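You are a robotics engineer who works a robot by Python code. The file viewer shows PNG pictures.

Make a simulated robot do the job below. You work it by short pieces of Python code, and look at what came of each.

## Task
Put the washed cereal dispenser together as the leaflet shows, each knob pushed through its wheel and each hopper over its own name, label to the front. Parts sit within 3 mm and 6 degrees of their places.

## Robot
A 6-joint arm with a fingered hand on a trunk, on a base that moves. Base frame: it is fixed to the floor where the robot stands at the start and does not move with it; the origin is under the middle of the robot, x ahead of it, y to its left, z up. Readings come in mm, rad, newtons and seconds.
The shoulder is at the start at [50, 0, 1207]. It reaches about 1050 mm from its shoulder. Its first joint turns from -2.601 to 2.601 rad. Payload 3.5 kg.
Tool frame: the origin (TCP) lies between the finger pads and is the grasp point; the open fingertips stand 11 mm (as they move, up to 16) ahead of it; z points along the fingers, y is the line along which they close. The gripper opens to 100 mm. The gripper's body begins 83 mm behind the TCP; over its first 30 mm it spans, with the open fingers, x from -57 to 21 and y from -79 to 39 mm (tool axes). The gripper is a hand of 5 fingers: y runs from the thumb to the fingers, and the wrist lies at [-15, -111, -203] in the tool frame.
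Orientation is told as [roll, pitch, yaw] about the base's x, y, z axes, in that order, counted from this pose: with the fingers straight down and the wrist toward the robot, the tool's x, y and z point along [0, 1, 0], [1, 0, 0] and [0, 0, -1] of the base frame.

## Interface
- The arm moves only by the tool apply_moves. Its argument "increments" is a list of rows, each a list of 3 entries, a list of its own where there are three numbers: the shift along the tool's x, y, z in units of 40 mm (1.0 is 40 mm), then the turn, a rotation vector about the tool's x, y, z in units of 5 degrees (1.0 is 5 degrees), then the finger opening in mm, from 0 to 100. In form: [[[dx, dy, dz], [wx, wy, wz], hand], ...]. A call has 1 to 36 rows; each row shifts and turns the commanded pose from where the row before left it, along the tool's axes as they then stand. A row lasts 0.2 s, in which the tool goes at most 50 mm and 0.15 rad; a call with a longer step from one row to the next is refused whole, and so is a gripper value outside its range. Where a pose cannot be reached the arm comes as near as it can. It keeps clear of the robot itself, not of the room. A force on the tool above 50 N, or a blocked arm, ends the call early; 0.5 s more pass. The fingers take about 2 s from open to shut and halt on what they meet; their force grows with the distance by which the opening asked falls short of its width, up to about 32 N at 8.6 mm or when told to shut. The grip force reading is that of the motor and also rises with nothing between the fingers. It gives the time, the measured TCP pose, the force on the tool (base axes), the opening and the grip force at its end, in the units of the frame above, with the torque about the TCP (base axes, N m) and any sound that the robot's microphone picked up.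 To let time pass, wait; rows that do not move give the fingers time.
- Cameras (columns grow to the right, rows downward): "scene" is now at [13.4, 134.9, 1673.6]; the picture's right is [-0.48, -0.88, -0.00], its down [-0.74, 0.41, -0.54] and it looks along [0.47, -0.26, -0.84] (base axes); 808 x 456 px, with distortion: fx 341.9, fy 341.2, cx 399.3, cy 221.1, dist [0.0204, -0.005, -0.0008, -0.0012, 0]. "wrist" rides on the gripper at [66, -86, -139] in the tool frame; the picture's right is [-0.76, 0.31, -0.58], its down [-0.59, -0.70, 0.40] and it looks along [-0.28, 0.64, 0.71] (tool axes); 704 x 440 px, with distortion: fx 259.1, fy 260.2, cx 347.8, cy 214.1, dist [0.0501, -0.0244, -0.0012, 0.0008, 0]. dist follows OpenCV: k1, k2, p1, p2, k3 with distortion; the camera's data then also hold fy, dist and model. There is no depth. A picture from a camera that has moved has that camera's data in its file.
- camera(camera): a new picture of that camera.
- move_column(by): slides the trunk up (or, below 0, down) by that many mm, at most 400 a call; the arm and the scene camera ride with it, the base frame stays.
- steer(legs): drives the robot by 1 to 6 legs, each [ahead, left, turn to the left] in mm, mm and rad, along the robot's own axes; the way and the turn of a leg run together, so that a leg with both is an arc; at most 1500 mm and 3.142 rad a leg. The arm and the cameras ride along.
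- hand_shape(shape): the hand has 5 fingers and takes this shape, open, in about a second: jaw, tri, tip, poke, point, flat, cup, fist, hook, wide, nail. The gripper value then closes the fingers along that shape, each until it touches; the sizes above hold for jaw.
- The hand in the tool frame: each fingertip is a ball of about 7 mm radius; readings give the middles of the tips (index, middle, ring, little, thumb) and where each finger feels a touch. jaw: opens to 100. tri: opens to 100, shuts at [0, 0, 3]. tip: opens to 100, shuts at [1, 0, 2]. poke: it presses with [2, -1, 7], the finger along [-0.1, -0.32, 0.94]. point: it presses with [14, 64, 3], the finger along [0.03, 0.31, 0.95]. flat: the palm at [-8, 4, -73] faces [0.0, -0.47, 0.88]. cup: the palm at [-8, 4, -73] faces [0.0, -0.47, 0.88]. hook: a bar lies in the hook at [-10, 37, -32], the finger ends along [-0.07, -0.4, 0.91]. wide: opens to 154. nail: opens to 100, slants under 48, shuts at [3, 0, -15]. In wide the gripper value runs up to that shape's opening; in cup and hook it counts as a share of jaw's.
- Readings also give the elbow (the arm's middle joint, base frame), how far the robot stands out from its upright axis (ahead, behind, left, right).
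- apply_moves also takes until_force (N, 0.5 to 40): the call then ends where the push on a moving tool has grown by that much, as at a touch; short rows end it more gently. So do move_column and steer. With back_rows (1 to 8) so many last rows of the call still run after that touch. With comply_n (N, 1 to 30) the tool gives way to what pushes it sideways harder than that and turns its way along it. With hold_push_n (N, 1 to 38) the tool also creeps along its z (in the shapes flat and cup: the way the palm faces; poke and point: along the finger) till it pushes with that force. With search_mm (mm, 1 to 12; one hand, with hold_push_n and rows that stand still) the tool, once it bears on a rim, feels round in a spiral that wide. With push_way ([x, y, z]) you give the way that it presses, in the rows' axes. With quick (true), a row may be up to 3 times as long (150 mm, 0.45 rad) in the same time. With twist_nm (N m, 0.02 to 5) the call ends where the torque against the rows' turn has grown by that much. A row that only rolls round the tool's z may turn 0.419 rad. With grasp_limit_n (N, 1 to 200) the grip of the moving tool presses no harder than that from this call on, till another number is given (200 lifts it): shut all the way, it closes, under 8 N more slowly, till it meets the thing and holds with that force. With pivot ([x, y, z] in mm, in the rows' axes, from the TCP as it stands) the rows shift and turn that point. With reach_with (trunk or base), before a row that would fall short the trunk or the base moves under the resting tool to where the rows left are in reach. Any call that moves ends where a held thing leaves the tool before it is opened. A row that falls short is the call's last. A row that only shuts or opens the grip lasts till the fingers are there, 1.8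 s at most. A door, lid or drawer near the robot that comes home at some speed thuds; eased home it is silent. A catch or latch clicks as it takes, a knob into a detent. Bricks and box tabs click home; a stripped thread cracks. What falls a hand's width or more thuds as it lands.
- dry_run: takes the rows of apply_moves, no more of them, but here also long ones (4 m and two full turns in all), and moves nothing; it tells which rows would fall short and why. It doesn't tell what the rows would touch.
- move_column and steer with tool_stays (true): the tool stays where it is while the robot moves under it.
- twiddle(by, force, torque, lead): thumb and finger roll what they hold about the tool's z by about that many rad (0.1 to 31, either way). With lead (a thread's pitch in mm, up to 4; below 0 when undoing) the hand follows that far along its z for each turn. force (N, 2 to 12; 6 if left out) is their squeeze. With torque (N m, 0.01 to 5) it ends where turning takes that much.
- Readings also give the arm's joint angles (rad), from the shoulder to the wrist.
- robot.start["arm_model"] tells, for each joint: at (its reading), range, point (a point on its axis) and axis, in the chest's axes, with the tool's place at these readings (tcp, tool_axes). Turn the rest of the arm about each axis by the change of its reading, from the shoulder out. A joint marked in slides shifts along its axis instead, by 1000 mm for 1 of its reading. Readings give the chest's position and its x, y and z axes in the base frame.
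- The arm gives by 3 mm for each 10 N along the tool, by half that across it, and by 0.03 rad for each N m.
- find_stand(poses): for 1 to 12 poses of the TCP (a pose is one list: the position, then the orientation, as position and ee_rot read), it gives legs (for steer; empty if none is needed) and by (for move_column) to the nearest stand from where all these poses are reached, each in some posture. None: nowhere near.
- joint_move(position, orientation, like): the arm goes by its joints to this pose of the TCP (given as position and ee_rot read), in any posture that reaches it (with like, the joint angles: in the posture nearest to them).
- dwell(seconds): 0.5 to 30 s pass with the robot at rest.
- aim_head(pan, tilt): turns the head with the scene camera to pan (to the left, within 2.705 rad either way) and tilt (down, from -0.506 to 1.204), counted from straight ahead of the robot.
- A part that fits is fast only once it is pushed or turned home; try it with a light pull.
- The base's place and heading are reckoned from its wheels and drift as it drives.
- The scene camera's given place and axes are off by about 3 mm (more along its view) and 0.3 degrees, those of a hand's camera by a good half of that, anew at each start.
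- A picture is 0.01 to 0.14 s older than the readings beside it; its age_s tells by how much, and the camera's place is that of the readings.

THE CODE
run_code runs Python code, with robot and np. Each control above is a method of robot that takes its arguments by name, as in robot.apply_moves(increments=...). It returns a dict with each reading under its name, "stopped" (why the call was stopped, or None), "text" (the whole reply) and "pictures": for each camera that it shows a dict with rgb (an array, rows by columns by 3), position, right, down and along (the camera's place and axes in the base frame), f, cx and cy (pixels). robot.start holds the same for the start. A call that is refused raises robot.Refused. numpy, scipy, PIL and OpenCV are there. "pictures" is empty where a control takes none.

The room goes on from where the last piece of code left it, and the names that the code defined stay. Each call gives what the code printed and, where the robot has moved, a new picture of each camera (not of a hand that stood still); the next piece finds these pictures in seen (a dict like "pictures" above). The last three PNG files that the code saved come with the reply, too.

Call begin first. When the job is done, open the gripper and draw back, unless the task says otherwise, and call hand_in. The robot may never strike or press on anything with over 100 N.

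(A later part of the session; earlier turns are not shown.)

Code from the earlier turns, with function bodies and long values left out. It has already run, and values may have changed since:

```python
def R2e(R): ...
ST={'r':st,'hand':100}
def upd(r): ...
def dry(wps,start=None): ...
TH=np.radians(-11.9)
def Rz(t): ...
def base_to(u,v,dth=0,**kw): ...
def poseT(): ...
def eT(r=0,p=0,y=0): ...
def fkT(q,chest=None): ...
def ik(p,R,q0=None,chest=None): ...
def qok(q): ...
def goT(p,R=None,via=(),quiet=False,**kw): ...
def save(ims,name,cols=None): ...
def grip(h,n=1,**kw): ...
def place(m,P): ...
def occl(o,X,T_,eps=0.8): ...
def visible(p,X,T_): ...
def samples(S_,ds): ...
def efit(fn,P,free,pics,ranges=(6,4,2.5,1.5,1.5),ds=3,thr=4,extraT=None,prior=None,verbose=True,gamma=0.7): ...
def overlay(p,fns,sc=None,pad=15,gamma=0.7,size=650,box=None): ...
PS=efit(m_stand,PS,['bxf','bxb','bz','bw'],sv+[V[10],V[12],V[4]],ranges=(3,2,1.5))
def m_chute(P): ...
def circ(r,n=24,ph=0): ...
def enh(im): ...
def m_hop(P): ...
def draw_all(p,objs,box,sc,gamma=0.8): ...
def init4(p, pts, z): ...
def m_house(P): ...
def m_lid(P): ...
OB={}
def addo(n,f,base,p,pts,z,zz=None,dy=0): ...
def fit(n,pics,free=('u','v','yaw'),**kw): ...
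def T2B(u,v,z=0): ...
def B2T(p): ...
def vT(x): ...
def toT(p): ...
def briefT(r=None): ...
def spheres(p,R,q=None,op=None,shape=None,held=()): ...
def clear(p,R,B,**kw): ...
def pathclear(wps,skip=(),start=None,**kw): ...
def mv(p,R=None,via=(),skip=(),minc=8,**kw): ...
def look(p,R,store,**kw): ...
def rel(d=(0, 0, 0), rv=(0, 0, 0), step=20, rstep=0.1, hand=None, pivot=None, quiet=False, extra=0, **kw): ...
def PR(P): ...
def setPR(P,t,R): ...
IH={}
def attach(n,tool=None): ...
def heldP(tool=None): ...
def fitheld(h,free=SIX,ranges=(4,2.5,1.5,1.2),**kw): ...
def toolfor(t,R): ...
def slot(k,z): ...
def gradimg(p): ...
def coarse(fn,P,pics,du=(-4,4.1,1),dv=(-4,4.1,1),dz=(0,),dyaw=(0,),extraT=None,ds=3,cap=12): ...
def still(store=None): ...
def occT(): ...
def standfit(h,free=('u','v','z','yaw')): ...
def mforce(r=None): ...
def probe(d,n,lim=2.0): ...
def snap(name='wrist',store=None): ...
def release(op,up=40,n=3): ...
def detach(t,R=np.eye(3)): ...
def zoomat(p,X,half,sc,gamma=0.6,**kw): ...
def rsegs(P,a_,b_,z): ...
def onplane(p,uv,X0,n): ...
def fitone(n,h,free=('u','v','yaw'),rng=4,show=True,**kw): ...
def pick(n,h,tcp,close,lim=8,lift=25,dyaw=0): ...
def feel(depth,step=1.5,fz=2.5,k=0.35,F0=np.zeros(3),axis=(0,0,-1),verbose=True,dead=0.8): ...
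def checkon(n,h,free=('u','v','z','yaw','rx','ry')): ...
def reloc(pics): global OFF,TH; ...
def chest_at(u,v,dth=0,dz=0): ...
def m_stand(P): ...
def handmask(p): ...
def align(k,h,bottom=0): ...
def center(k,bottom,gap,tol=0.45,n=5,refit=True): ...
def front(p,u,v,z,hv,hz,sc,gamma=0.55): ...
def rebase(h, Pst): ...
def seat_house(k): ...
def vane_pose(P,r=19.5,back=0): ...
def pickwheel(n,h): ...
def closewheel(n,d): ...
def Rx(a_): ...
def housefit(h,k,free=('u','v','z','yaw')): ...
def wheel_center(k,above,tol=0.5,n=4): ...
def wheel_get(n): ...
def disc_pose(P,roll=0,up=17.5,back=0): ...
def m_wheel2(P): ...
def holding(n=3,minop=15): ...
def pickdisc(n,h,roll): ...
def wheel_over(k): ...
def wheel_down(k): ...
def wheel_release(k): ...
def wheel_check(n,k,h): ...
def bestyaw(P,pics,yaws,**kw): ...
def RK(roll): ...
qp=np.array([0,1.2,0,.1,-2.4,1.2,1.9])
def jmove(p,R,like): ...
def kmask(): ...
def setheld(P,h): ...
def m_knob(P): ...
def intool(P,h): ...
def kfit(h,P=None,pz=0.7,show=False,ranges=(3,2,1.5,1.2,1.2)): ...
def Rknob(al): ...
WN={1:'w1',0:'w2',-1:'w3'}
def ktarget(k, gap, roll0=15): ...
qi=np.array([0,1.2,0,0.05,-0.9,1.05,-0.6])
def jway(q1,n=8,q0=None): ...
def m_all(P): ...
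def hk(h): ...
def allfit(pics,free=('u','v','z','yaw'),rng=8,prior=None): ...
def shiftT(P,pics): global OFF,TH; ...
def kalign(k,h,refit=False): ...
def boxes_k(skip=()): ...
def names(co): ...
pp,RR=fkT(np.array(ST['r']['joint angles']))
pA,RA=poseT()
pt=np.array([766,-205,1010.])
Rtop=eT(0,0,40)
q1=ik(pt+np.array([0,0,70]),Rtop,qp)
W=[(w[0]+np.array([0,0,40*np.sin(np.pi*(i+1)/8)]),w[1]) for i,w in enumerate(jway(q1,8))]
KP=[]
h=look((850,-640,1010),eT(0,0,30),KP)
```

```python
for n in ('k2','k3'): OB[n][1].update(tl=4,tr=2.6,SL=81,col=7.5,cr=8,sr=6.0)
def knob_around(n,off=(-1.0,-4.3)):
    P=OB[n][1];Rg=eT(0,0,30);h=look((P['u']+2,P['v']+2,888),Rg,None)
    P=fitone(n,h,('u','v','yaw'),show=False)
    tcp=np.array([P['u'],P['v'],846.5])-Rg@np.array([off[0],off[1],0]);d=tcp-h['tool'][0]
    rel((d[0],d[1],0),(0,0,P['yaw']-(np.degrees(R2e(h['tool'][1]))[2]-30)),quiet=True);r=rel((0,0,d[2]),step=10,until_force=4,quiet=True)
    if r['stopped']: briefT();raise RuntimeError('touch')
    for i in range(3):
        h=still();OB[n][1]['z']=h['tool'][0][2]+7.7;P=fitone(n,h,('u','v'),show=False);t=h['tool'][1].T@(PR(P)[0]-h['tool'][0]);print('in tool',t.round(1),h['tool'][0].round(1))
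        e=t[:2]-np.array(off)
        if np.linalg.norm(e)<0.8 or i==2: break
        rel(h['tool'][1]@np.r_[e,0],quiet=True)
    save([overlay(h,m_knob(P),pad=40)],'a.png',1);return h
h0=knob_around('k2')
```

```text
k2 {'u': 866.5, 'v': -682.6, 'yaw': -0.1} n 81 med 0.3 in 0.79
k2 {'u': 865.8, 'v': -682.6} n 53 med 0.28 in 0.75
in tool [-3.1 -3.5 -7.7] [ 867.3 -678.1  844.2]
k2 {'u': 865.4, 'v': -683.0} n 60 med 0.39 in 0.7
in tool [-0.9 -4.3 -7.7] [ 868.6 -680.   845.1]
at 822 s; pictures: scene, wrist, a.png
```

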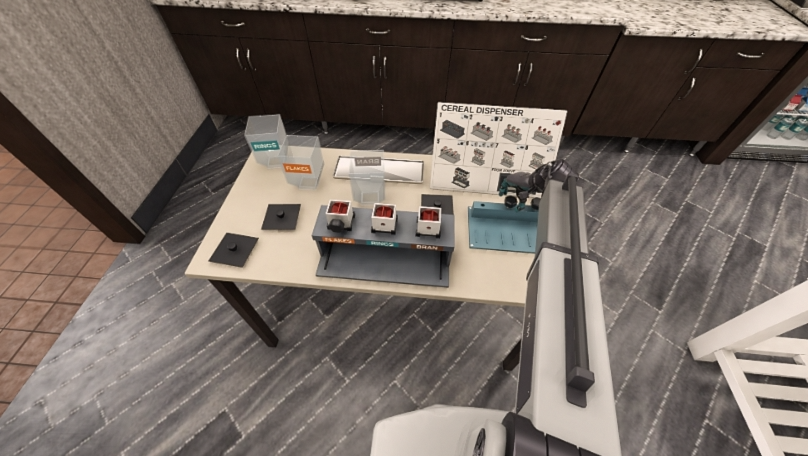

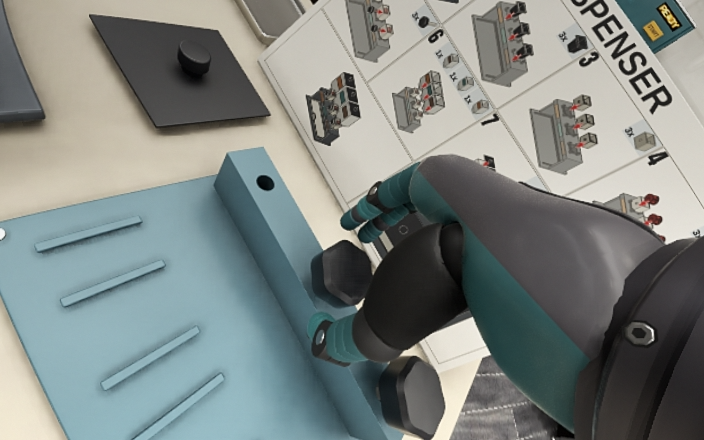

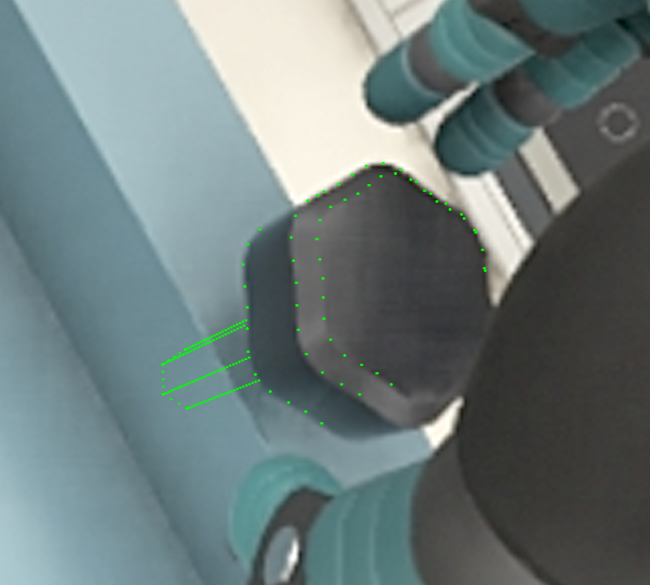

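```python
def knob_take(n,dz=0):
    if dz: rel((0,0,dz),quiet=True)
    h0=still();OB[n][1]['z']=854.5;fitone(n,h0,('u','v'),show=False);attach(n,h0['tool']);print('in tool',IH['t'].round(1))
    r=grip(15,3,grasp_limit_n=20);briefT();holding()
    r=rel((0,0,30),step=8,until_force=5,quiet=True)
    if r['stopped']: briefT();raise RuntimeError('drag')
    r=rel((0,0,62),step=10,until_force=5);holding()
    if r['stopped']: raise RuntimeError('drag')
    ST['held']=[((-2,-5,2),21),((-1,-4,25),7),((-1,-3,40),7),((0,-2,55),7),((0,-1,70),7)]
    pA,RA=poseT();mv((824,-478,935),eT(0,0,30),via=[(np.array([pA[0],pA[1],955]),RA),((850,-520,955),eT(0,0,30))],step=25);holding()
    h=still();P=kfit(h,pz=0.1);setheld(P,h)
    save([overlay(h,[m_knob(P)],box=np.array([275,230,385,315]),sc=8)],'a.png',1);return h
h=knob_take('k2',1.5)
```

```text
k2 {'u': 864.7, 'v': -683.3} n 57 med 0.16 in 0.89
in tool [ 0.6 -5.6 -7.3]
T [ 870.3 -680.2  847.6] rpy [ 0.2  0.1 29.6] F [ 0.4 -0.1  0.3] Tq [ 0.01 -0.01 -0.02] op 31.0 gf 13.2 q [ 0.26  1.35  0.    0.23 -2.59  0.94  2.12] 
    mean force: [-0.09, -0.09, 0.02]
    touch: [[7.5, 16.7, 3.2], [-6.3, 15.9, 3.5], -, -, [2.0, -23.5, 3.1]]
T [ 869.4 -680.9  938.9] rpy [ 0.2  0.1 29.6] F [ 0.6 -0.2  0.5] Tq [ 0.    0.   -0.02] op 30.1 gf 13.9 q [ 0.27  1.48  0.    0.22 -2.63  1.05  2.2 ] 
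    touch: [[8.3, 15.9, 4.5], [-6.3, 14.8, 4.3], -, -, [1.4, -22.7, 3.0]]
T [ 824.2 -477.5  936.9] rpy [ 0.2  0.2 30. ] F [ 0.4 -0.  -0.4] Tq [ 0.01  0.   -0.02] op 30.1 gf 13.9 q [-0.03  1.46  0.    0.15 -2.77  0.92  2.5 ] 
    touch: [[8.0, 15.9, 4.0], [-5.7, 15.0, 3.8], -, -, [2.5, -22.6, 3.5]]
{'x': 3.5, 'y': 1.1, 'zz': -0.8, 'a': 2.0, 'b': -2.6, 'c': -1.5} n 229 med 0.14 in 0.93
head [ 4.1 -4.6 -8.1] tip [-0.2 -7.3 76.8] tilt x,y [-2.9 -1.9]
at 833 s; pictures: scene, wrist, a.png
```

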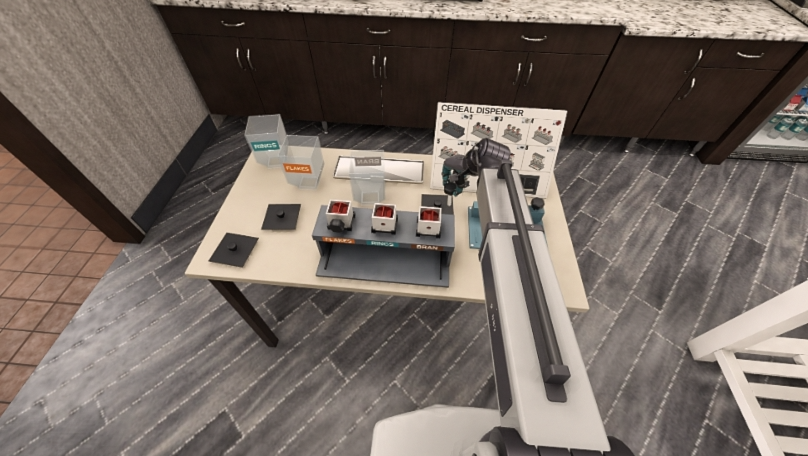

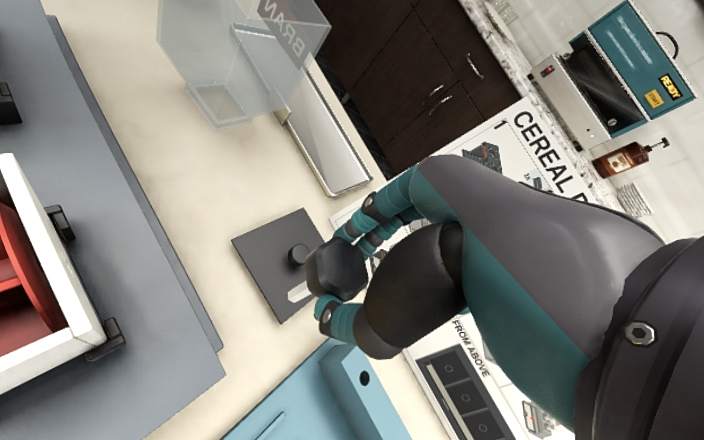

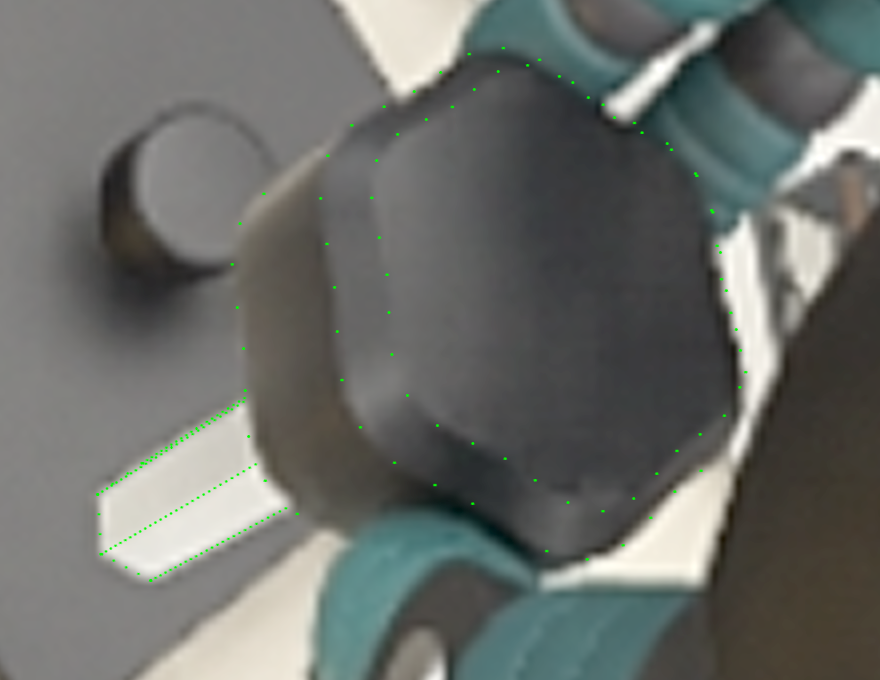

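```python
mv((775,-480,1075),eT(0,0,35),via=[((824,-478,1060),eT(0,0,30))],step=25);holding()
h=still();h['mask']=kmask();ims=[]
for n,k in (('w3',-1),('w2',0)):
    print(n,'before',OB[n][1]['ph']);ims.append(wheel_check(n,k,h))
save(ims,'a.png',2)
```

```text
T [ 773.6 -480.7 1073.3] rpy [-0.3  0.1 34.9] F [-0.7 -0.5 -0.3] Tq [ 0.06 -0.01 -0.02] op 30.1 gf 13.9 q [-0.02  1.69  0.    0.1  -2.77  1.16  2.49] 
    touch: [[8.2, 15.6, 4.0], [-6.1, 14.9, 4.0], -, -, [2.0, -22.9, 2.7]]
w3 before 49.83084029791168
house {'u': 684.8, 'v': -418.0, 'z': 963.7, 'yaw': 0.1} n 206 med 0.11 in 0.99
w3 rel. housing u -0.7 ph 50.4
w2 before 20.762049486350886
house {'u': 685.1, 'v': -292.8, 'z': 963.3, 'yaw': -0.6} n 206 med 0.17 in 0.94
w2 rel. housing u 0.6 ph 22.9
at 836 s; pictures: scene, wrist, a.png
```

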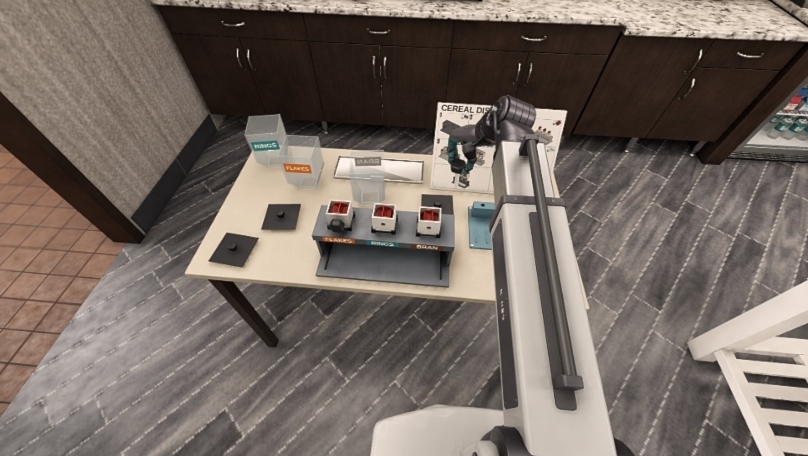

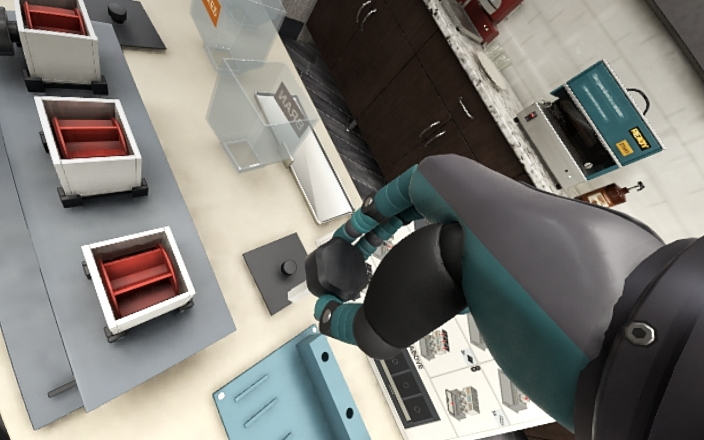

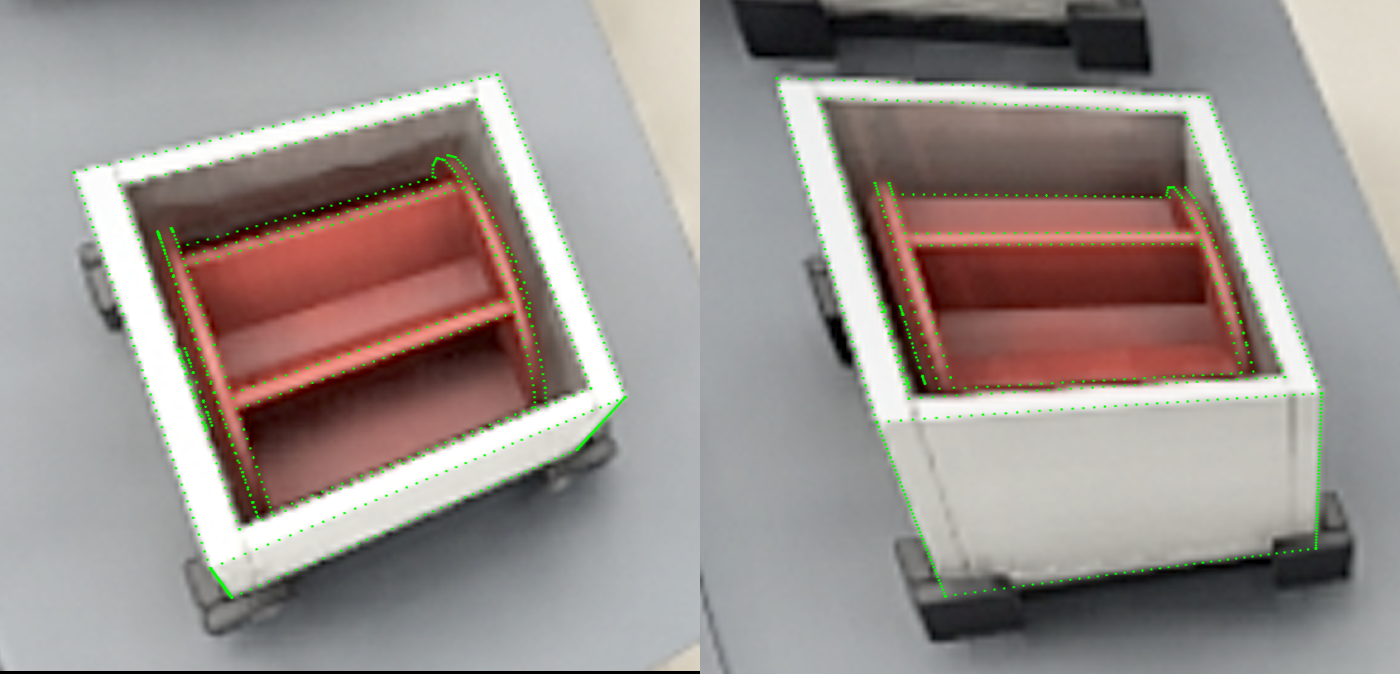

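```python
OB['w2'][1]['ph']=21.5;OB['w3'][1]['ph']=50.2
def knob_front(k,base):
    mv((775,-480,1110),eT(0,0,35),step=25,quiet=True)
    base_to(*base);grip(15,1);holding()
    ro,al,tp,tR=ktarget(k,50);tp=tp+np.array([0,0,22]);q1=ik(tp+np.array([0,0,20]),tR,qi);print('roll',ro,q1.round(2),qok(q1))
    W=jway(q1,10);W=[(w[0]+np.array([-25,0,30])*np.sin(np.pi*(i+1)/10),w[1]) for i,w in enumerate(W)]+[(tp,tR)]
    c=pathclear(W,held=ST['held']);d=dry([(T2B(*w[0]),Rz(TH)@w[1]) for w in W]);print(c,d)
    if c[0]<20 or 'every' not in d: 
        for w in W: print(w[0].round(0),w[1][:,2].round(2))
        raise RuntimeError('path')
    for i in range(0,len(W),3):
        ww=W[i:i+3];goT(*ww[-1],via=ww[:-1],step=25,rstep=0.08,quiet=True);holding()
    briefT();h=still();h['mask']=kmask();Pa=allfit([h]);shiftT(Pa,[h]);P=kfit(h,pz=0.1);setheld(P,h)
    save([overlay(h,[m_all(PS),m_knob(P)],box=np.array([170,170,400,380]),sc=4.5)],'a.png',1)
knob_front(0,(-120,-400))
```

```text
base [-117.1  -396.72    0.  ] -0.09843772105191721 None
roll 23.423901542058015 [ 0.03  1.02  0.   -0.01 -0.81  1.   -0.53] False
(49.9, 'hoB', [0.0, -1.0, 70.0], [533.0, -291.0, 965.0]) would fall short: row 9, 10, 11, 12 (row 9: joint 3 at its end (1 is at the shoulder); short by 19.0 mm and 0.209 rad; another posture of the arm reaches the last pose; with reach_with the robot looks for a place from which the rows are in reach)
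[ 576. -285. 1086.] [ 0.07  0.06 -1.  ]
[ 557. -260. 1068.] [ 0.16  0.15 -0.98]
[ 541. -239. 1055.] [ 0.27  0.26 -0.93]
[ 529. -222. 1047.] [ 0.4   0.36 -0.84]
[ 523. -212. 1041.] [ 0.53  0.44 -0.73]
[ 521. -210. 1036.] [ 0.66  0.47 -0.58]
[ 523. -216. 1029.] [ 0.79  0.45 -0.43]
[ 528. -233. 1019.] [ 0.89  0.36 -0.27]
[ 532. -258. 1004.] [ 0.96  0.23 -0.14]
[ 533. -291.  985.] [ 1.    0.05 -0.03]
[ 533. -291.  965.] [ 1.    0.05 -0.03]
Traceback (most recent call last):
  File "code145", line 15, in <module>
    knob_front(0,(-120,-400))
    ~~~~~~~~~~^^^^^^^^^^^^^^^
  File "code145", line 10, in knob_front
    raise RuntimeError('path')
RuntimeError: path
at 841 s; pictures: scene, wrist
```

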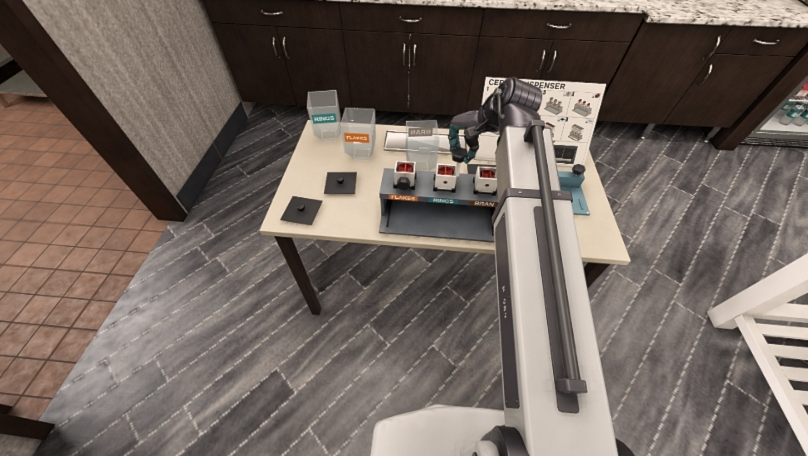

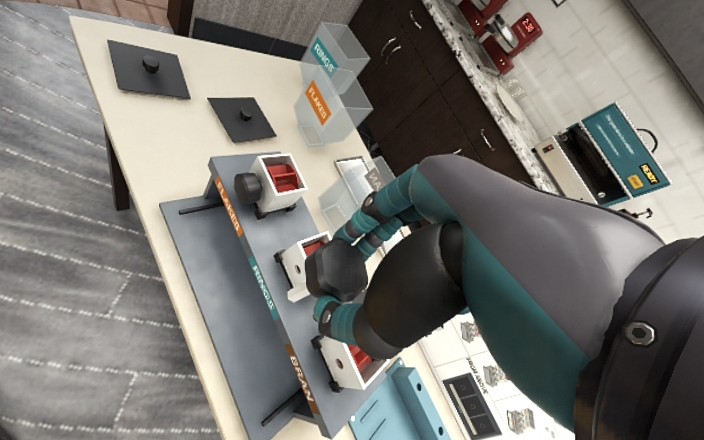

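```python
def knob_front(k,base):
    base_to(*base);grip(15,1);holding()
    ro,al,tp,tR=ktarget(k,50);tp=tp+np.array([0,0,22]);q1=ik(tp+np.array([0,0,20]),tR,qi);print('roll',ro,q1.round(2),qok(q1))
    W=jway(q1,10);W=[(w[0]+np.array([0,0,20])*np.sin(np.pi*(i+1)/10),w[1]) for i,w in enumerate(W)]+[(tp,tR)]
    c=pathclear(W,held=ST['held']);d=dry([(T2B(*w[0]),Rz(TH)@w[1]) for w in W]);print(c,d)
    if c[0]<20 or 'every' not in d: 
        for w in W: print(w[0].round(0),w[1][:,2].round(2))
        raise RuntimeError('path')
    for i in range(0,len(W),3):
        ww=W[i:i+3];goT(*ww[-1],via=ww[:-1],step=25,rstep=0.08,quiet=True);holding()
    briefT();h=still();h['mask']=kmask();Pa=allfit([h]);shiftT(Pa,[h]);P=kfit(h,pz=0.1);setheld(P,h)
    save([overlay(h,[m_all(PS),m_knob(P)],box=np.array([170,170,400,380]),sc=4.5)],'a.png',1)
knob_front(0,(-175,-400))
```

```text
base [-175.32 -397.54    0.  ] -0.3276208391042467 None
roll 23.423901542058015 [ 0.01  1.08  0.    0.04 -0.83  0.96 -0.49] True
(49.9, 'hoB', [-0.0, -1.0, 70.0], [533.0, -291.0, 965.0]) every row is in reach
T [ 533.8 -289.5  965.5] rpy [-87.9 -23.8  92. ] F [ 0.3 -0.3 -1.1] Tq [-0.04  0.   -0.01] op 30.3 gf 13.4 q [ 0.01  1.04  0.    0.05 -0.8   0.98 -0.52] 
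    touch: [[7.1, 16.0, 4.4], [-5.8, 15.1, 4.1], -, -, [1.6, -24.0, 2.8]]
{'u': 684.6, 'v': -295.8, 'z': 901.1, 'yaw': -0.6} n 381 med 0.33 in 0.75
{'x': -0.3, 'y': -0.5, 'zz': -0.1, 'a': -0.8, 'b': 0.8, 'c': -0.9} n 217 med 0.23 in 0.84
head [ 3.8 -5.1 -8.2] tip [ 0.6 -6.7 76.8] tilt x,y [-2.2 -1.1]
at 851 s; pictures: scene, wrist, a.png
```

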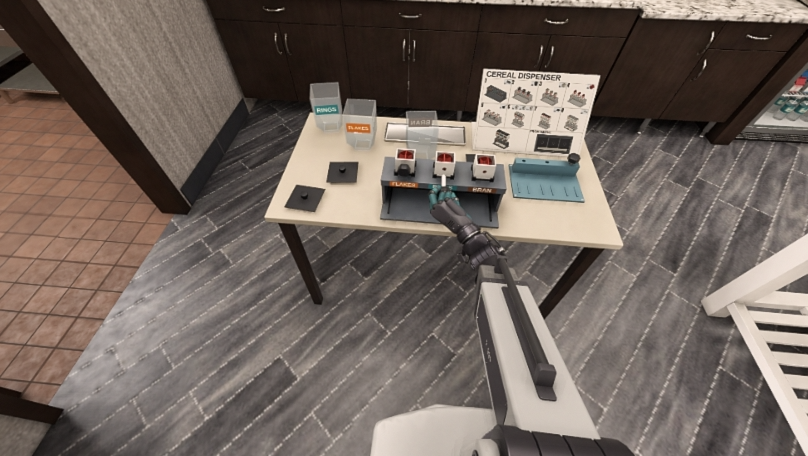

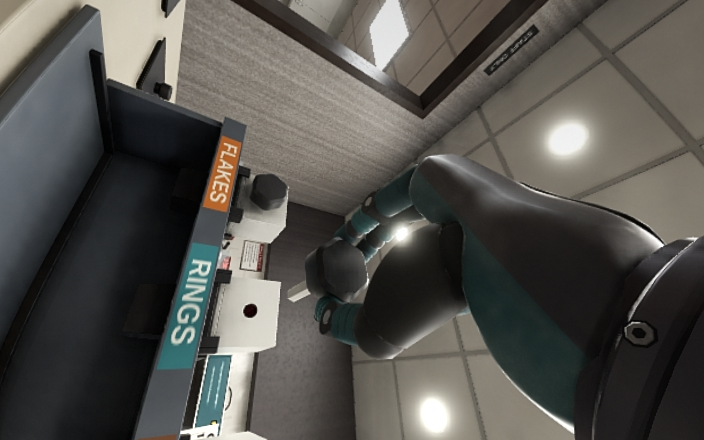

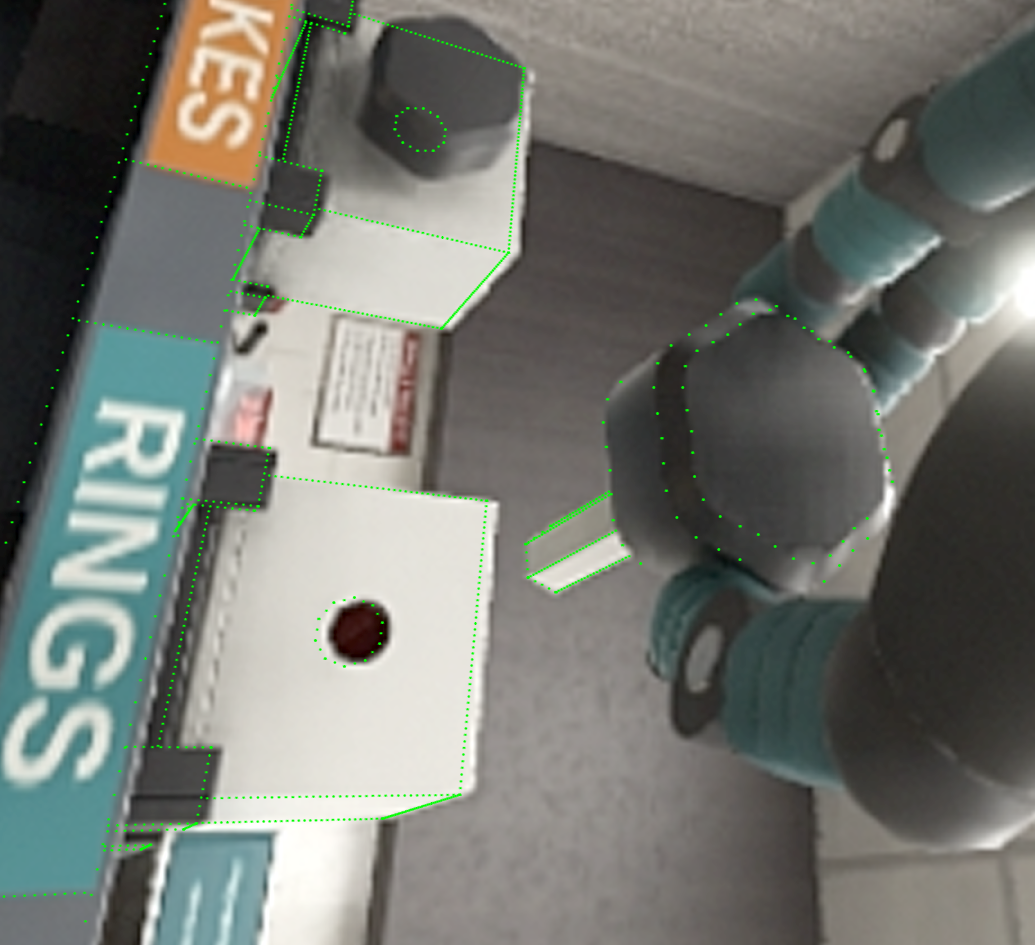

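```python
def knob_align(k):
    ro,al,tp,tR=ktarget(k,9);tp=tp+np.array([0,0,1.5])
    mv(tp,tR,via=[(tp+np.array([-25,0,0]),tR)],step=20,minc=5,quiet=True);holding();h=still();A=kalign(k,h)
    for i in range(3):
        e=A['e'];sl=np.degrees(A['ax'][1:])
        rv=(0,sl[1],-sl[0]) if np.abs(sl).max()>0.5 else (0,0,0)
        rel((max(0,A['d'][0]-4.5),e[1],e[2]-0.2),rv,pivot=A['tip'] if any(rv) else None,quiet=True);h=still();A=kalign(k,h)
        if np.linalg.norm(A['e'][1:])<0.9: break
    save([A['im'],A['raw']],'a.png',2);print('F',mforce().round(2));return A
A=knob_align(0)
```

```text
{'u': 686.8, 'v': -292.9, 'z': 901.5, 'yaw': 0.3} n 360 med 0.28 in 0.78
{'v': -293.0, 'z': 968.0} n 153 med 0.22 in 0.93
gap 10.7  tip dv,dz [-1.   0.4]  axis at face dv,dz [-1.   0.4]  axis slope v,z deg [-0.3  0.3] hex 51.4 want 51.5
{'u': 688.1, 'v': -293.5, 'z': 900.3, 'yaw': 0.4} n 350 med 0.32 in 0.78
{'v': -293.7, 'z': 965.2} n 141 med 0.15 in 0.91
gap 4.5  tip dv,dz [ 0.1 -1.4]  axis at face dv,dz [ 0.1 -1.4]  axis slope v,z deg [-0.3  0.2] hex 51.4 want 51.5
{'u': 686.8, 'v': -294.2, 'z': 901.5, 'yaw': 0.4} n 345 med 0.28 in 0.74
{'v': -294.6, 'z': 966.2} n 134 med 0.31 in 0.89
gap 4.7  tip dv,dz [0.4 0.1]  axis at face dv,dz [0.4 0.1]  axis slope v,z deg [-0.3  0.2] hex 51.4 want 51.5
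F [ 0.2  -0.11 -0.05]
at 855 s; pictures: scene, wrist, a.png
```

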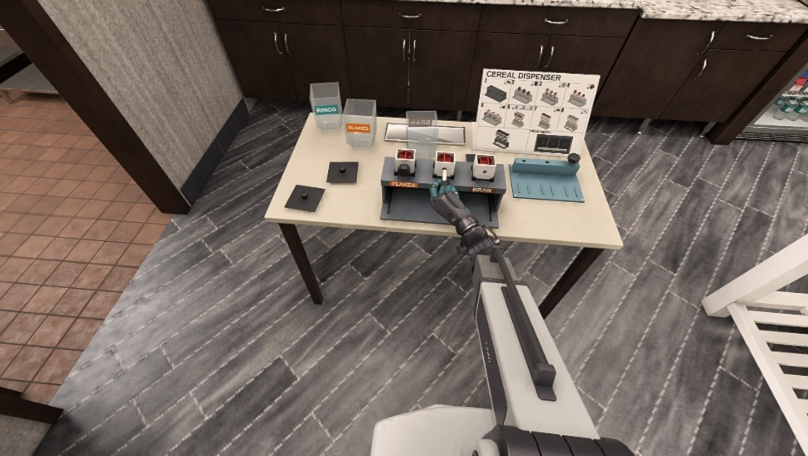

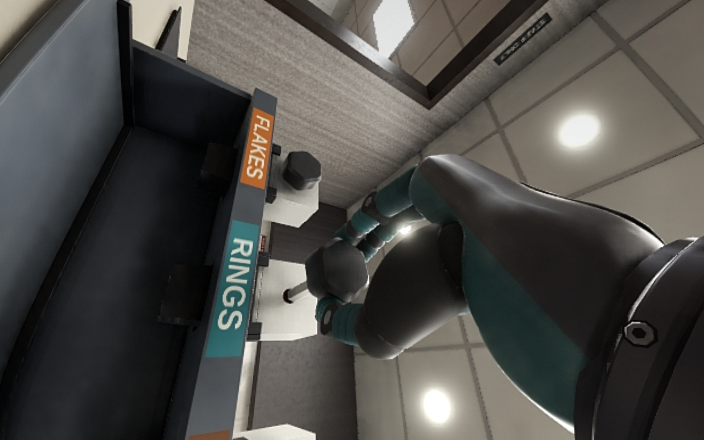

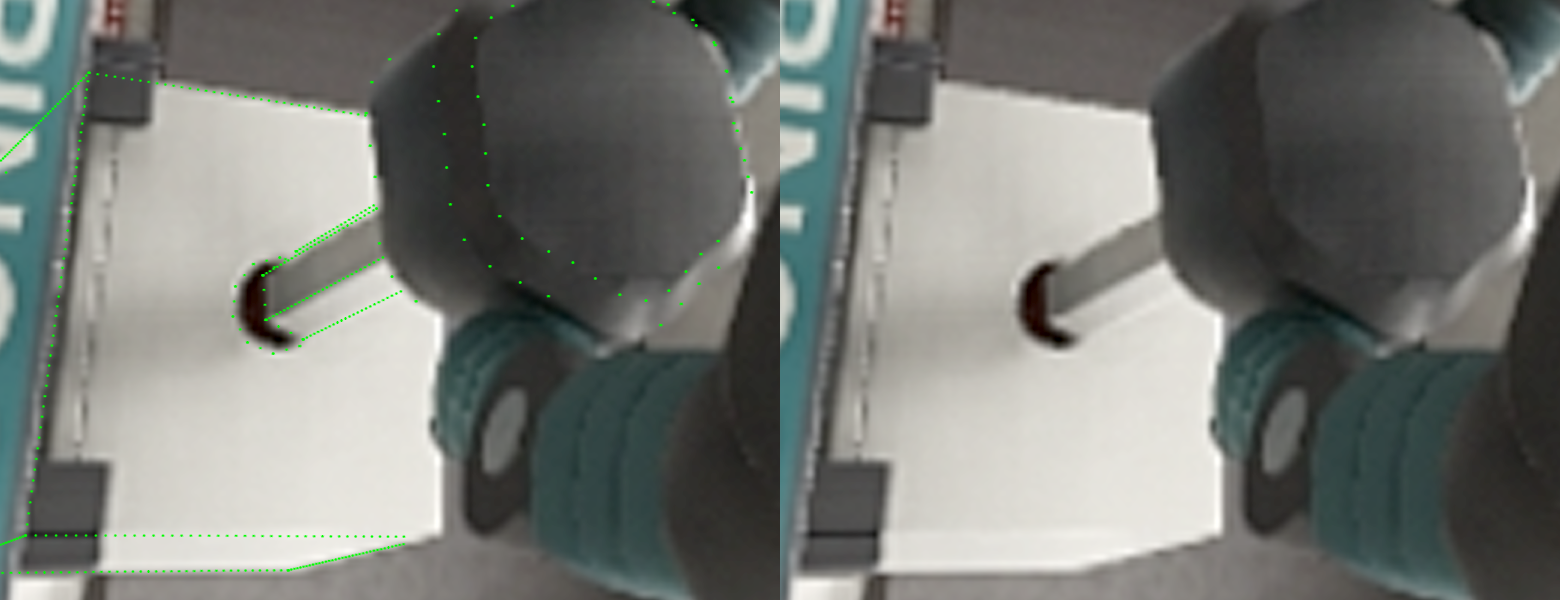

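```python
F0=np.zeros(3)
rel((2,0.4,0.4),quiet=True)
d_,ok=feel(18,step=1.5,fz=1.5,F0=F0,axis=(1,0,0),dead=0.55);print(d_,ok)
h=still();A=kalign(0,h)
save([A['im'],A['raw']],'a.png',2)
```

```text
1.5 [ 584.1 -289.5  944.4] F [ 0.1 -0.1  0.1] Tq [-0.01  0.01  0.02] op 30.3 
3.0 [ 585.4 -290.   943.7] F [-0.1  0.3 -0.2] Tq [-0.01 -0.04 -0.01] op 30.3 
4.5 [ 585.8 -290.2  943.8] F [-0.   0.  -0.5] Tq [-0.01 -0.01 -0.01] op 30.3 
6.0 [ 589.2 -289.4  943.1] F [ 0.4  0.2 -0.6] Tq [0.   0.   0.01] op 30.3 
7.5 [ 589.1 -290.2  943.2] F [-0.   0.1 -0.2] Tq [0.01 0.01 0.01] op 30.3 
9.0 [ 590.3 -290.5  943.4] F [ 0.  -0.2 -0.3] Tq [-0.    0.01  0.  ] op 30.3 
10.5 [ 593.  -290.2  943.7] F [ 0.   0.  -0.4] Tq [-0.02 -0.01 -0.01] op 30.3 
12.0 [ 592.1 -290.   944.3] F [-0.  -0.1 -0.1] Tq [-0.02  0.01  0.01] op 30.3 
13.5 [ 595.  -289.3  945.4] F [ 0.2 -0.  -0.2] Tq [0.   0.03 0.02] op 30.3 
15.0 [ 596.6 -290.6  943.9] F [ 0.1  0.  -0.4] Tq [-0.06  0.02  0.  ] op 30.3 
16.5 [ 598.3 -290.3  945.5] F [-0.2 -0.3 -0.2] Tq [ 0.01  0.   -0.05] op 30.3 
18.0 [ 600.3 -289.5  944.3] F [-0.3 -0.1 -0.3] Tq [-0.04 -0.02 -0.02] op 30.3 
18.0 True
{'u': 686.4, 'v': -292.5, 'z': 900.1, 'yaw': 0.3} n 304 med 0.27 in 0.82
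{'v': -292.7, 'z': 965.3} n 90 med 0.17 in 0.71
gap -15.6  tip dv,dz [0.1 0.1]  axis at face dv,dz [0.1 0.1]  axis slope v,z deg [-0.2  0.2] hex 51.4 want 51.5
at 869 s; pictures: scene, wrist, a.png
```

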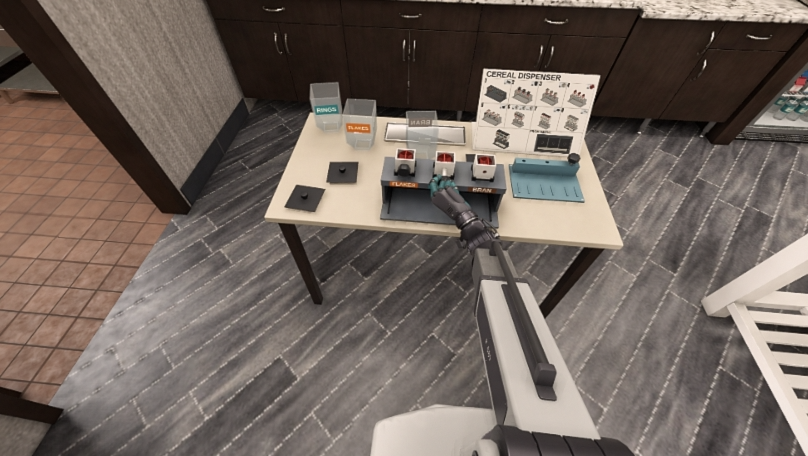

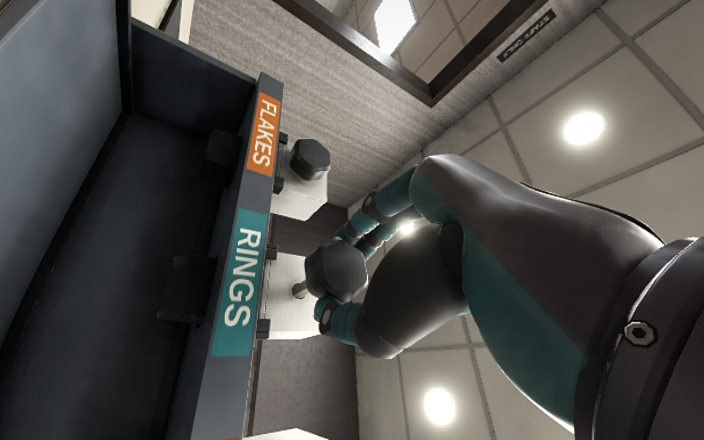

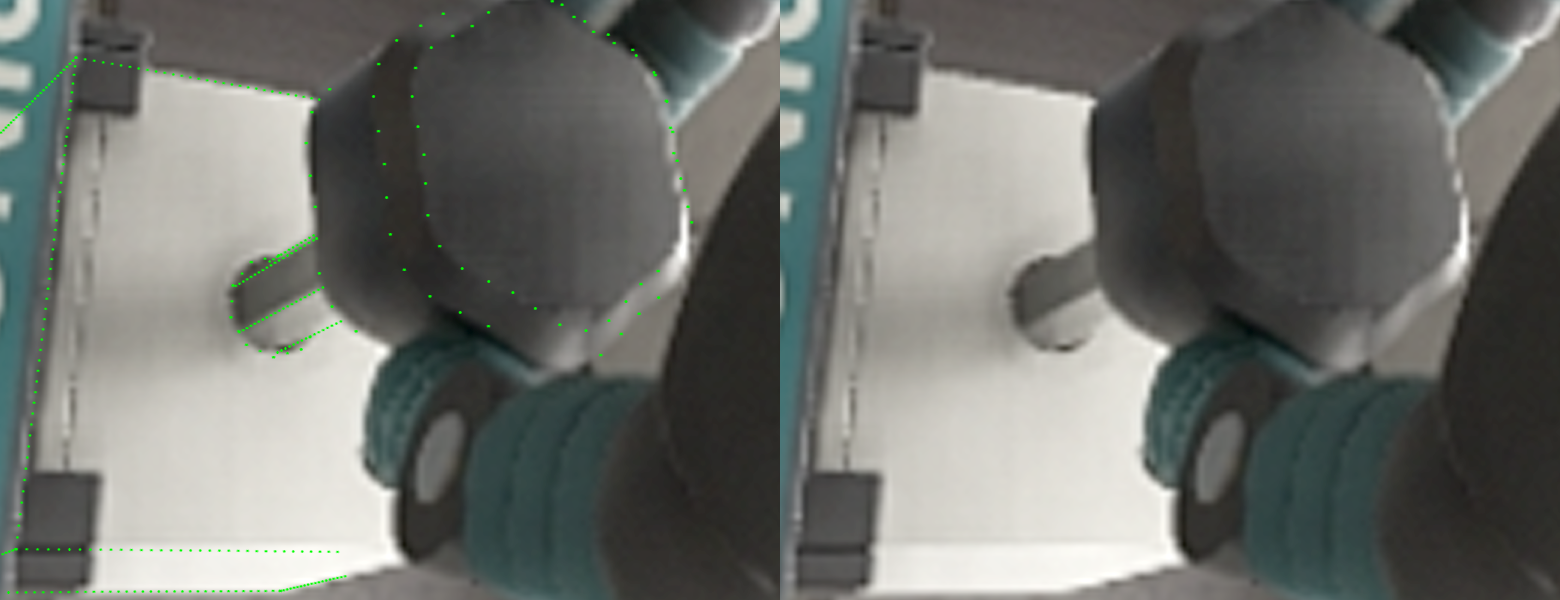

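```python
F0=np.array([0,0,-0.15])
d_,ok=feel(36,step=2,fz=1.5,F0=F0,axis=(1,0,0),dead=0.55);print(d_,ok)
if ok: print(feel(12,step=1,fz=1.5,F0=F0,axis=(1,0,0),dead=0.6))
briefT();h=still();A=kalign(0,h)
save([A['im'],A['raw']],'a.png',2)
```

```text
2 [ 600.8 -290.8  944.8] F [-0.  -0.3  0.1] Tq [0.   0.03 0.04] op 30.3 
4 [ 603.8 -290.6  944.6] F [ 0.  -0.1 -0.3] Tq [ 0.01 -0.03  0.02] op 30.3 
6 [ 605.4 -289.6  945.3] F [ 0.1 -0.2  0. ] Tq [0.   0.03 0.  ] op 30.3 
8 [ 607.9 -288.3  945.4] F [ 0.1  0.2 -0.3] Tq [ 0.01 -0.01  0.  ] op 30.3 
10 [ 610.9 -290.6  944.2] F [ 0.1 -0.5 -0.6] Tq [-0.01 -0.    0.02] op 30.3 
12 [ 611.1 -291.2  944.7] F [0.2 0.3 0.1] Tq [ 0.02 -0.03  0.02] op 30.3 
14 [ 613.5 -291.5  943.5] F [-0.2  0.1 -0. ] Tq [0.06 0.02 0.  ] op 30.3 
16 [ 616.5 -290.8  944.2] F [ 0.2 -0.   0. ] Tq [ 0.01  0.01 -0.01] op 30.3 
18 [ 617.5 -291.   943.6] F [ 0.1 -0.  -0.2] Tq [-0.01 -0.01  0.01] op 30.4 
20 [ 620.2 -290.3  945.3] F [ 0.2  0.  -0. ] Tq [ 0.    0.03 -0.03] op 30.4 
22 [ 622.8 -290.2  945.1] F [-0.2 -0.1  0. ] Tq [0.03 0.02 0.01] op 30.4 
24 [ 624.9 -289.5  944.2] F [ 0.1 -0.3 -0.2] Tq [ 0.   -0.01 -0.02] op 29.9 
26 [ 626.  -290.3  944.3] F [ 0.1 -0.  -0.3] Tq [ 0.01  0.   -0.05] op 28.8 
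28 [ 627.5 -289.8  944.3] F [-0.  -0.4 -0.1] Tq [-0.01  0.02  0.01] op 28.9 
30 [ 630.3 -290.3  945.5] F [-0.2 -0.1 -0.1] Tq [-0.01  0.04 -0.01] op 29.0 
32 [ 632.5 -289.1  944.5] F [ 0.1 -0.1 -0.5] Tq [-0.01  0.03  0.01] op 29.0 
34 [ 633.3 -290.4  944.5] F [-0.  -0.4 -0.4] Tq [-0.02  0.03 -0.04] op 29.0 
36 [ 635.5 -289.1  944. ] F [-0.1 -0.3 -0.2] Tq [ 0.01  0.01 -0.04] op 28.7 
36 True
1 [ 637.9 -290.3  944.5] F [ 0.1  0.2 -0.4] Tq [0.01 0.01 0.01] op 28.3 
2 [ 638.5 -290.5  944.5] F [ 0.1  0.1 -0.5] Tq [0.01 0.01 0.  ] op 28.3 
3 [ 639.1 -291.4  945.2] F [-0.1  0.5  0. ] Tq [ 0.02 -0.03  0.  ] op 29.6 
4 [ 640.4 -290.1  943.7] F [-0.1  0.2 -0.1] Tq [-0.    0.02  0.  ] op 29.6 
5 [ 640.5 -290.5  945. ] F [ 0.1  0.1 -0.4] Tq [-0.01  0.03 -0.02] op 29.6 
6 [ 641.4 -289.7  945.2] F [-1.6 -0.2  0.1] Tq [0.01 0.01 0.03] op 29.6 
(6, False)
T [ 641.4 -289.7  945.2] rpy [-88.6 -24.2  91.5] F [-1.5 -0.9 -0.4] Tq [0.01 0.01 0.03] op 29.6 gf 13.8 q [ 0.    1.1   0.    0.16 -0.8   0.93 -0.5 ] 
    mean force: [-1.63, 0.21, -0.05]
    touch: [[7.7, 16.5, 3.9], [-7.2, 14.6, 4.2], -, -, [1.9, -22.9, 2.3]]
{'u': 686.8, 'v': -293.7, 'z': 900.3, 'yaw': 0.1} n 213 med 0.27 in 0.8
{'v': -293.5, 'z': 965.6} n 45 med 0.33 in 0.78
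gap -57.7  tip dv,dz [ 0.5 -0.3]  axis at face dv,dz [ 0.4 -0.1]  axis slope v,z deg [-0.1  0.2] hex 51.4 want 51.5
at 896 s; pictures: scene, wrist, a.png
```

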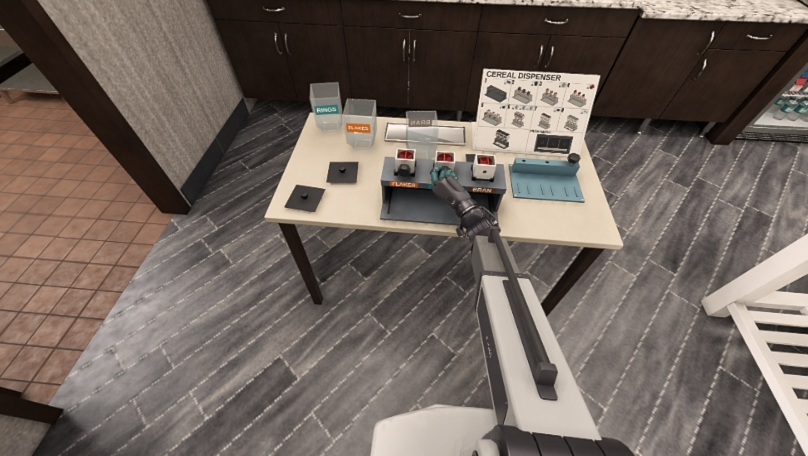

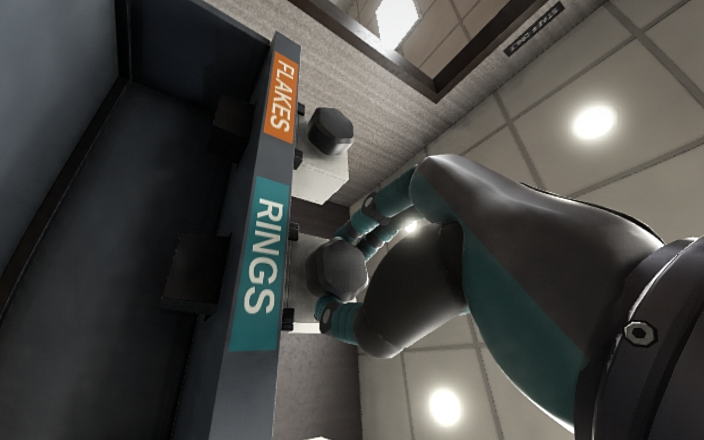

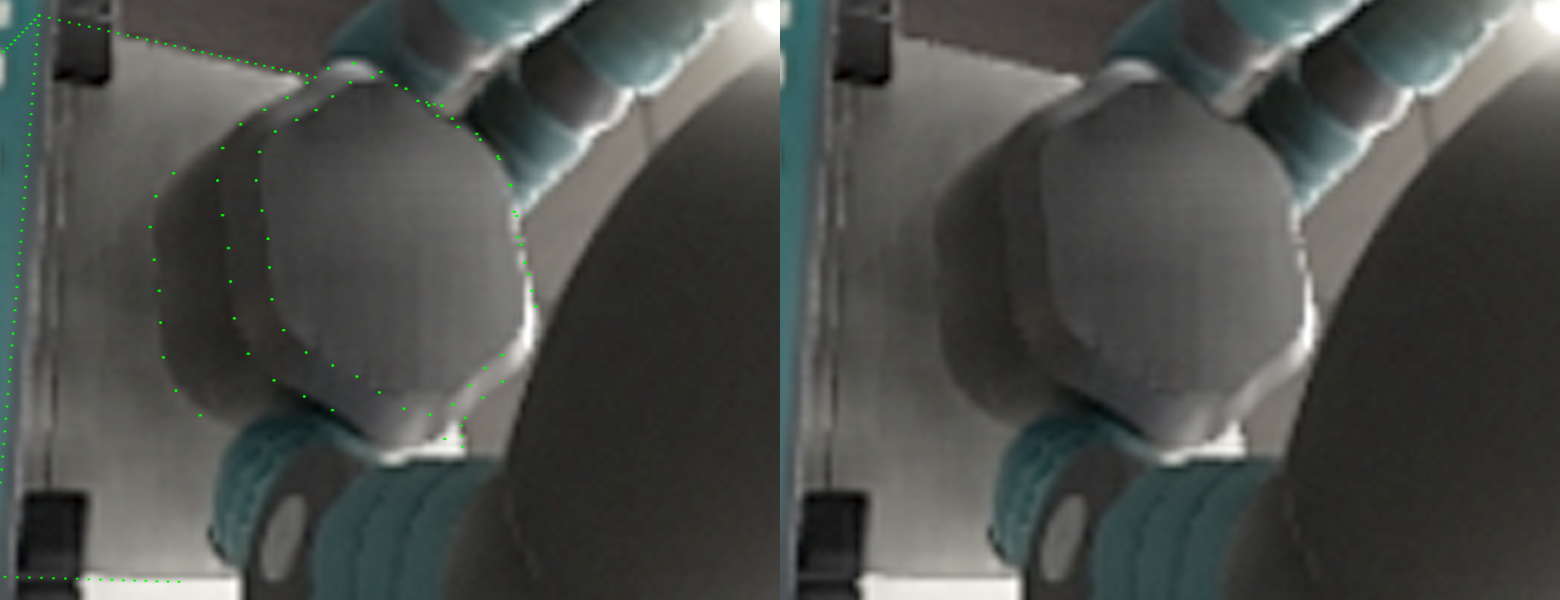

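```python
def knob_leave(k):
    r=grip(47,3);briefT();ST['held']=()
    detach(np.array([660.2-26.5,slot(k,0)[1],937.5]),Rknob(OB[WN[k]][1]['ph']+30))
    r=rel((-45,0,0),step=8,until_force=3)
    if r['stopped']: raise RuntimeError('touch')
    pA,RA=poseT();mv(pA+np.array([-20,0,75]),RA,via=[(pA+np.array([-20,0,0]),RA)],quiet=True)
    pt=np.array([764,slot(k,0)[1]-36,1012.]);Rtop=eT(0,0,45);q1=ik(pt+np.array([0,0,70]),Rtop,qp);print(q1.round(2),qok(q1))
    W=[(w[0]+np.array([0,0,40*np.sin(np.pi*(i+1)/8)]),w[1]) for i,w in enumerate(jway(q1,8))]
    mv(pt,Rtop,via=W,step=35,rstep=0.12,minc=20)
    h=still();save([zoomat(h,np.array([670,slot(k,0)[1],940]),90,5.5)],'a.png',1);return h
h=knob_leave(0)
```

```text
T [ 642.5 -289.6  944.7] rpy [-88.6 -24.2  91.4] F [-0.4 -0.4  0.4] Tq [-0.01 -0.02 -0.01] op 50.5 gf 0.1 q [ 0.    1.1   0.    0.16 -0.8   0.93 -0.5 ] 
    mean force: [-0.65, 0.03, -0.05]
T [ 596.9 -289.3  945.8] rpy [-88.5 -24.3  91.3] F [ 0.3 -0.2  0. ] Tq [-0.01 -0.    0.02] op 50.9 gf 0.0 q [ 0.    1.06  0.    0.12 -0.78  0.96 -0.53] 
[ 0.02  1.67  0.    0.34 -2.66  1.22  2.28] False
Traceback (most recent call last):
  File "code150", line 9, in knob_leave
    mv(pt,Rtop,via=W,step=35,rstep=0.12,minc=20)
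    ~~^^^^^^^^^^^^^^^^^^^^^^^^^^^^^^^^^^^^^^^^^^
  File "code34", line 77, in mv
    return goT(p,R,via=via,**kw)
  File "code9", line 29, in goT
    r=go(T2B(*p),None if R is None else Rz(TH)@R,via=v,quiet=True,**kw)
  File "code6", line 31, in go
    if 'would fall short' in t: raise RuntimeError(t)
                                ^^^^^^^^^^^^^^^^^^^^^
RuntimeError: would fall short: row 11, 12 (row 11: joint 3 at its end (1 is at the shoulder); short by 11.0 mm and 0.07 rad; no clear posture reaches the last pose from here; it does with the base 100.0 mm ahead and 0.0 to the left; it does with the tool turned by [-0.122, -0.506, 0.0] rad about the base axes; with reach_with the robot looks for a place from which the rows are in reach)
at 901 s; pictures: scene, wrist
```

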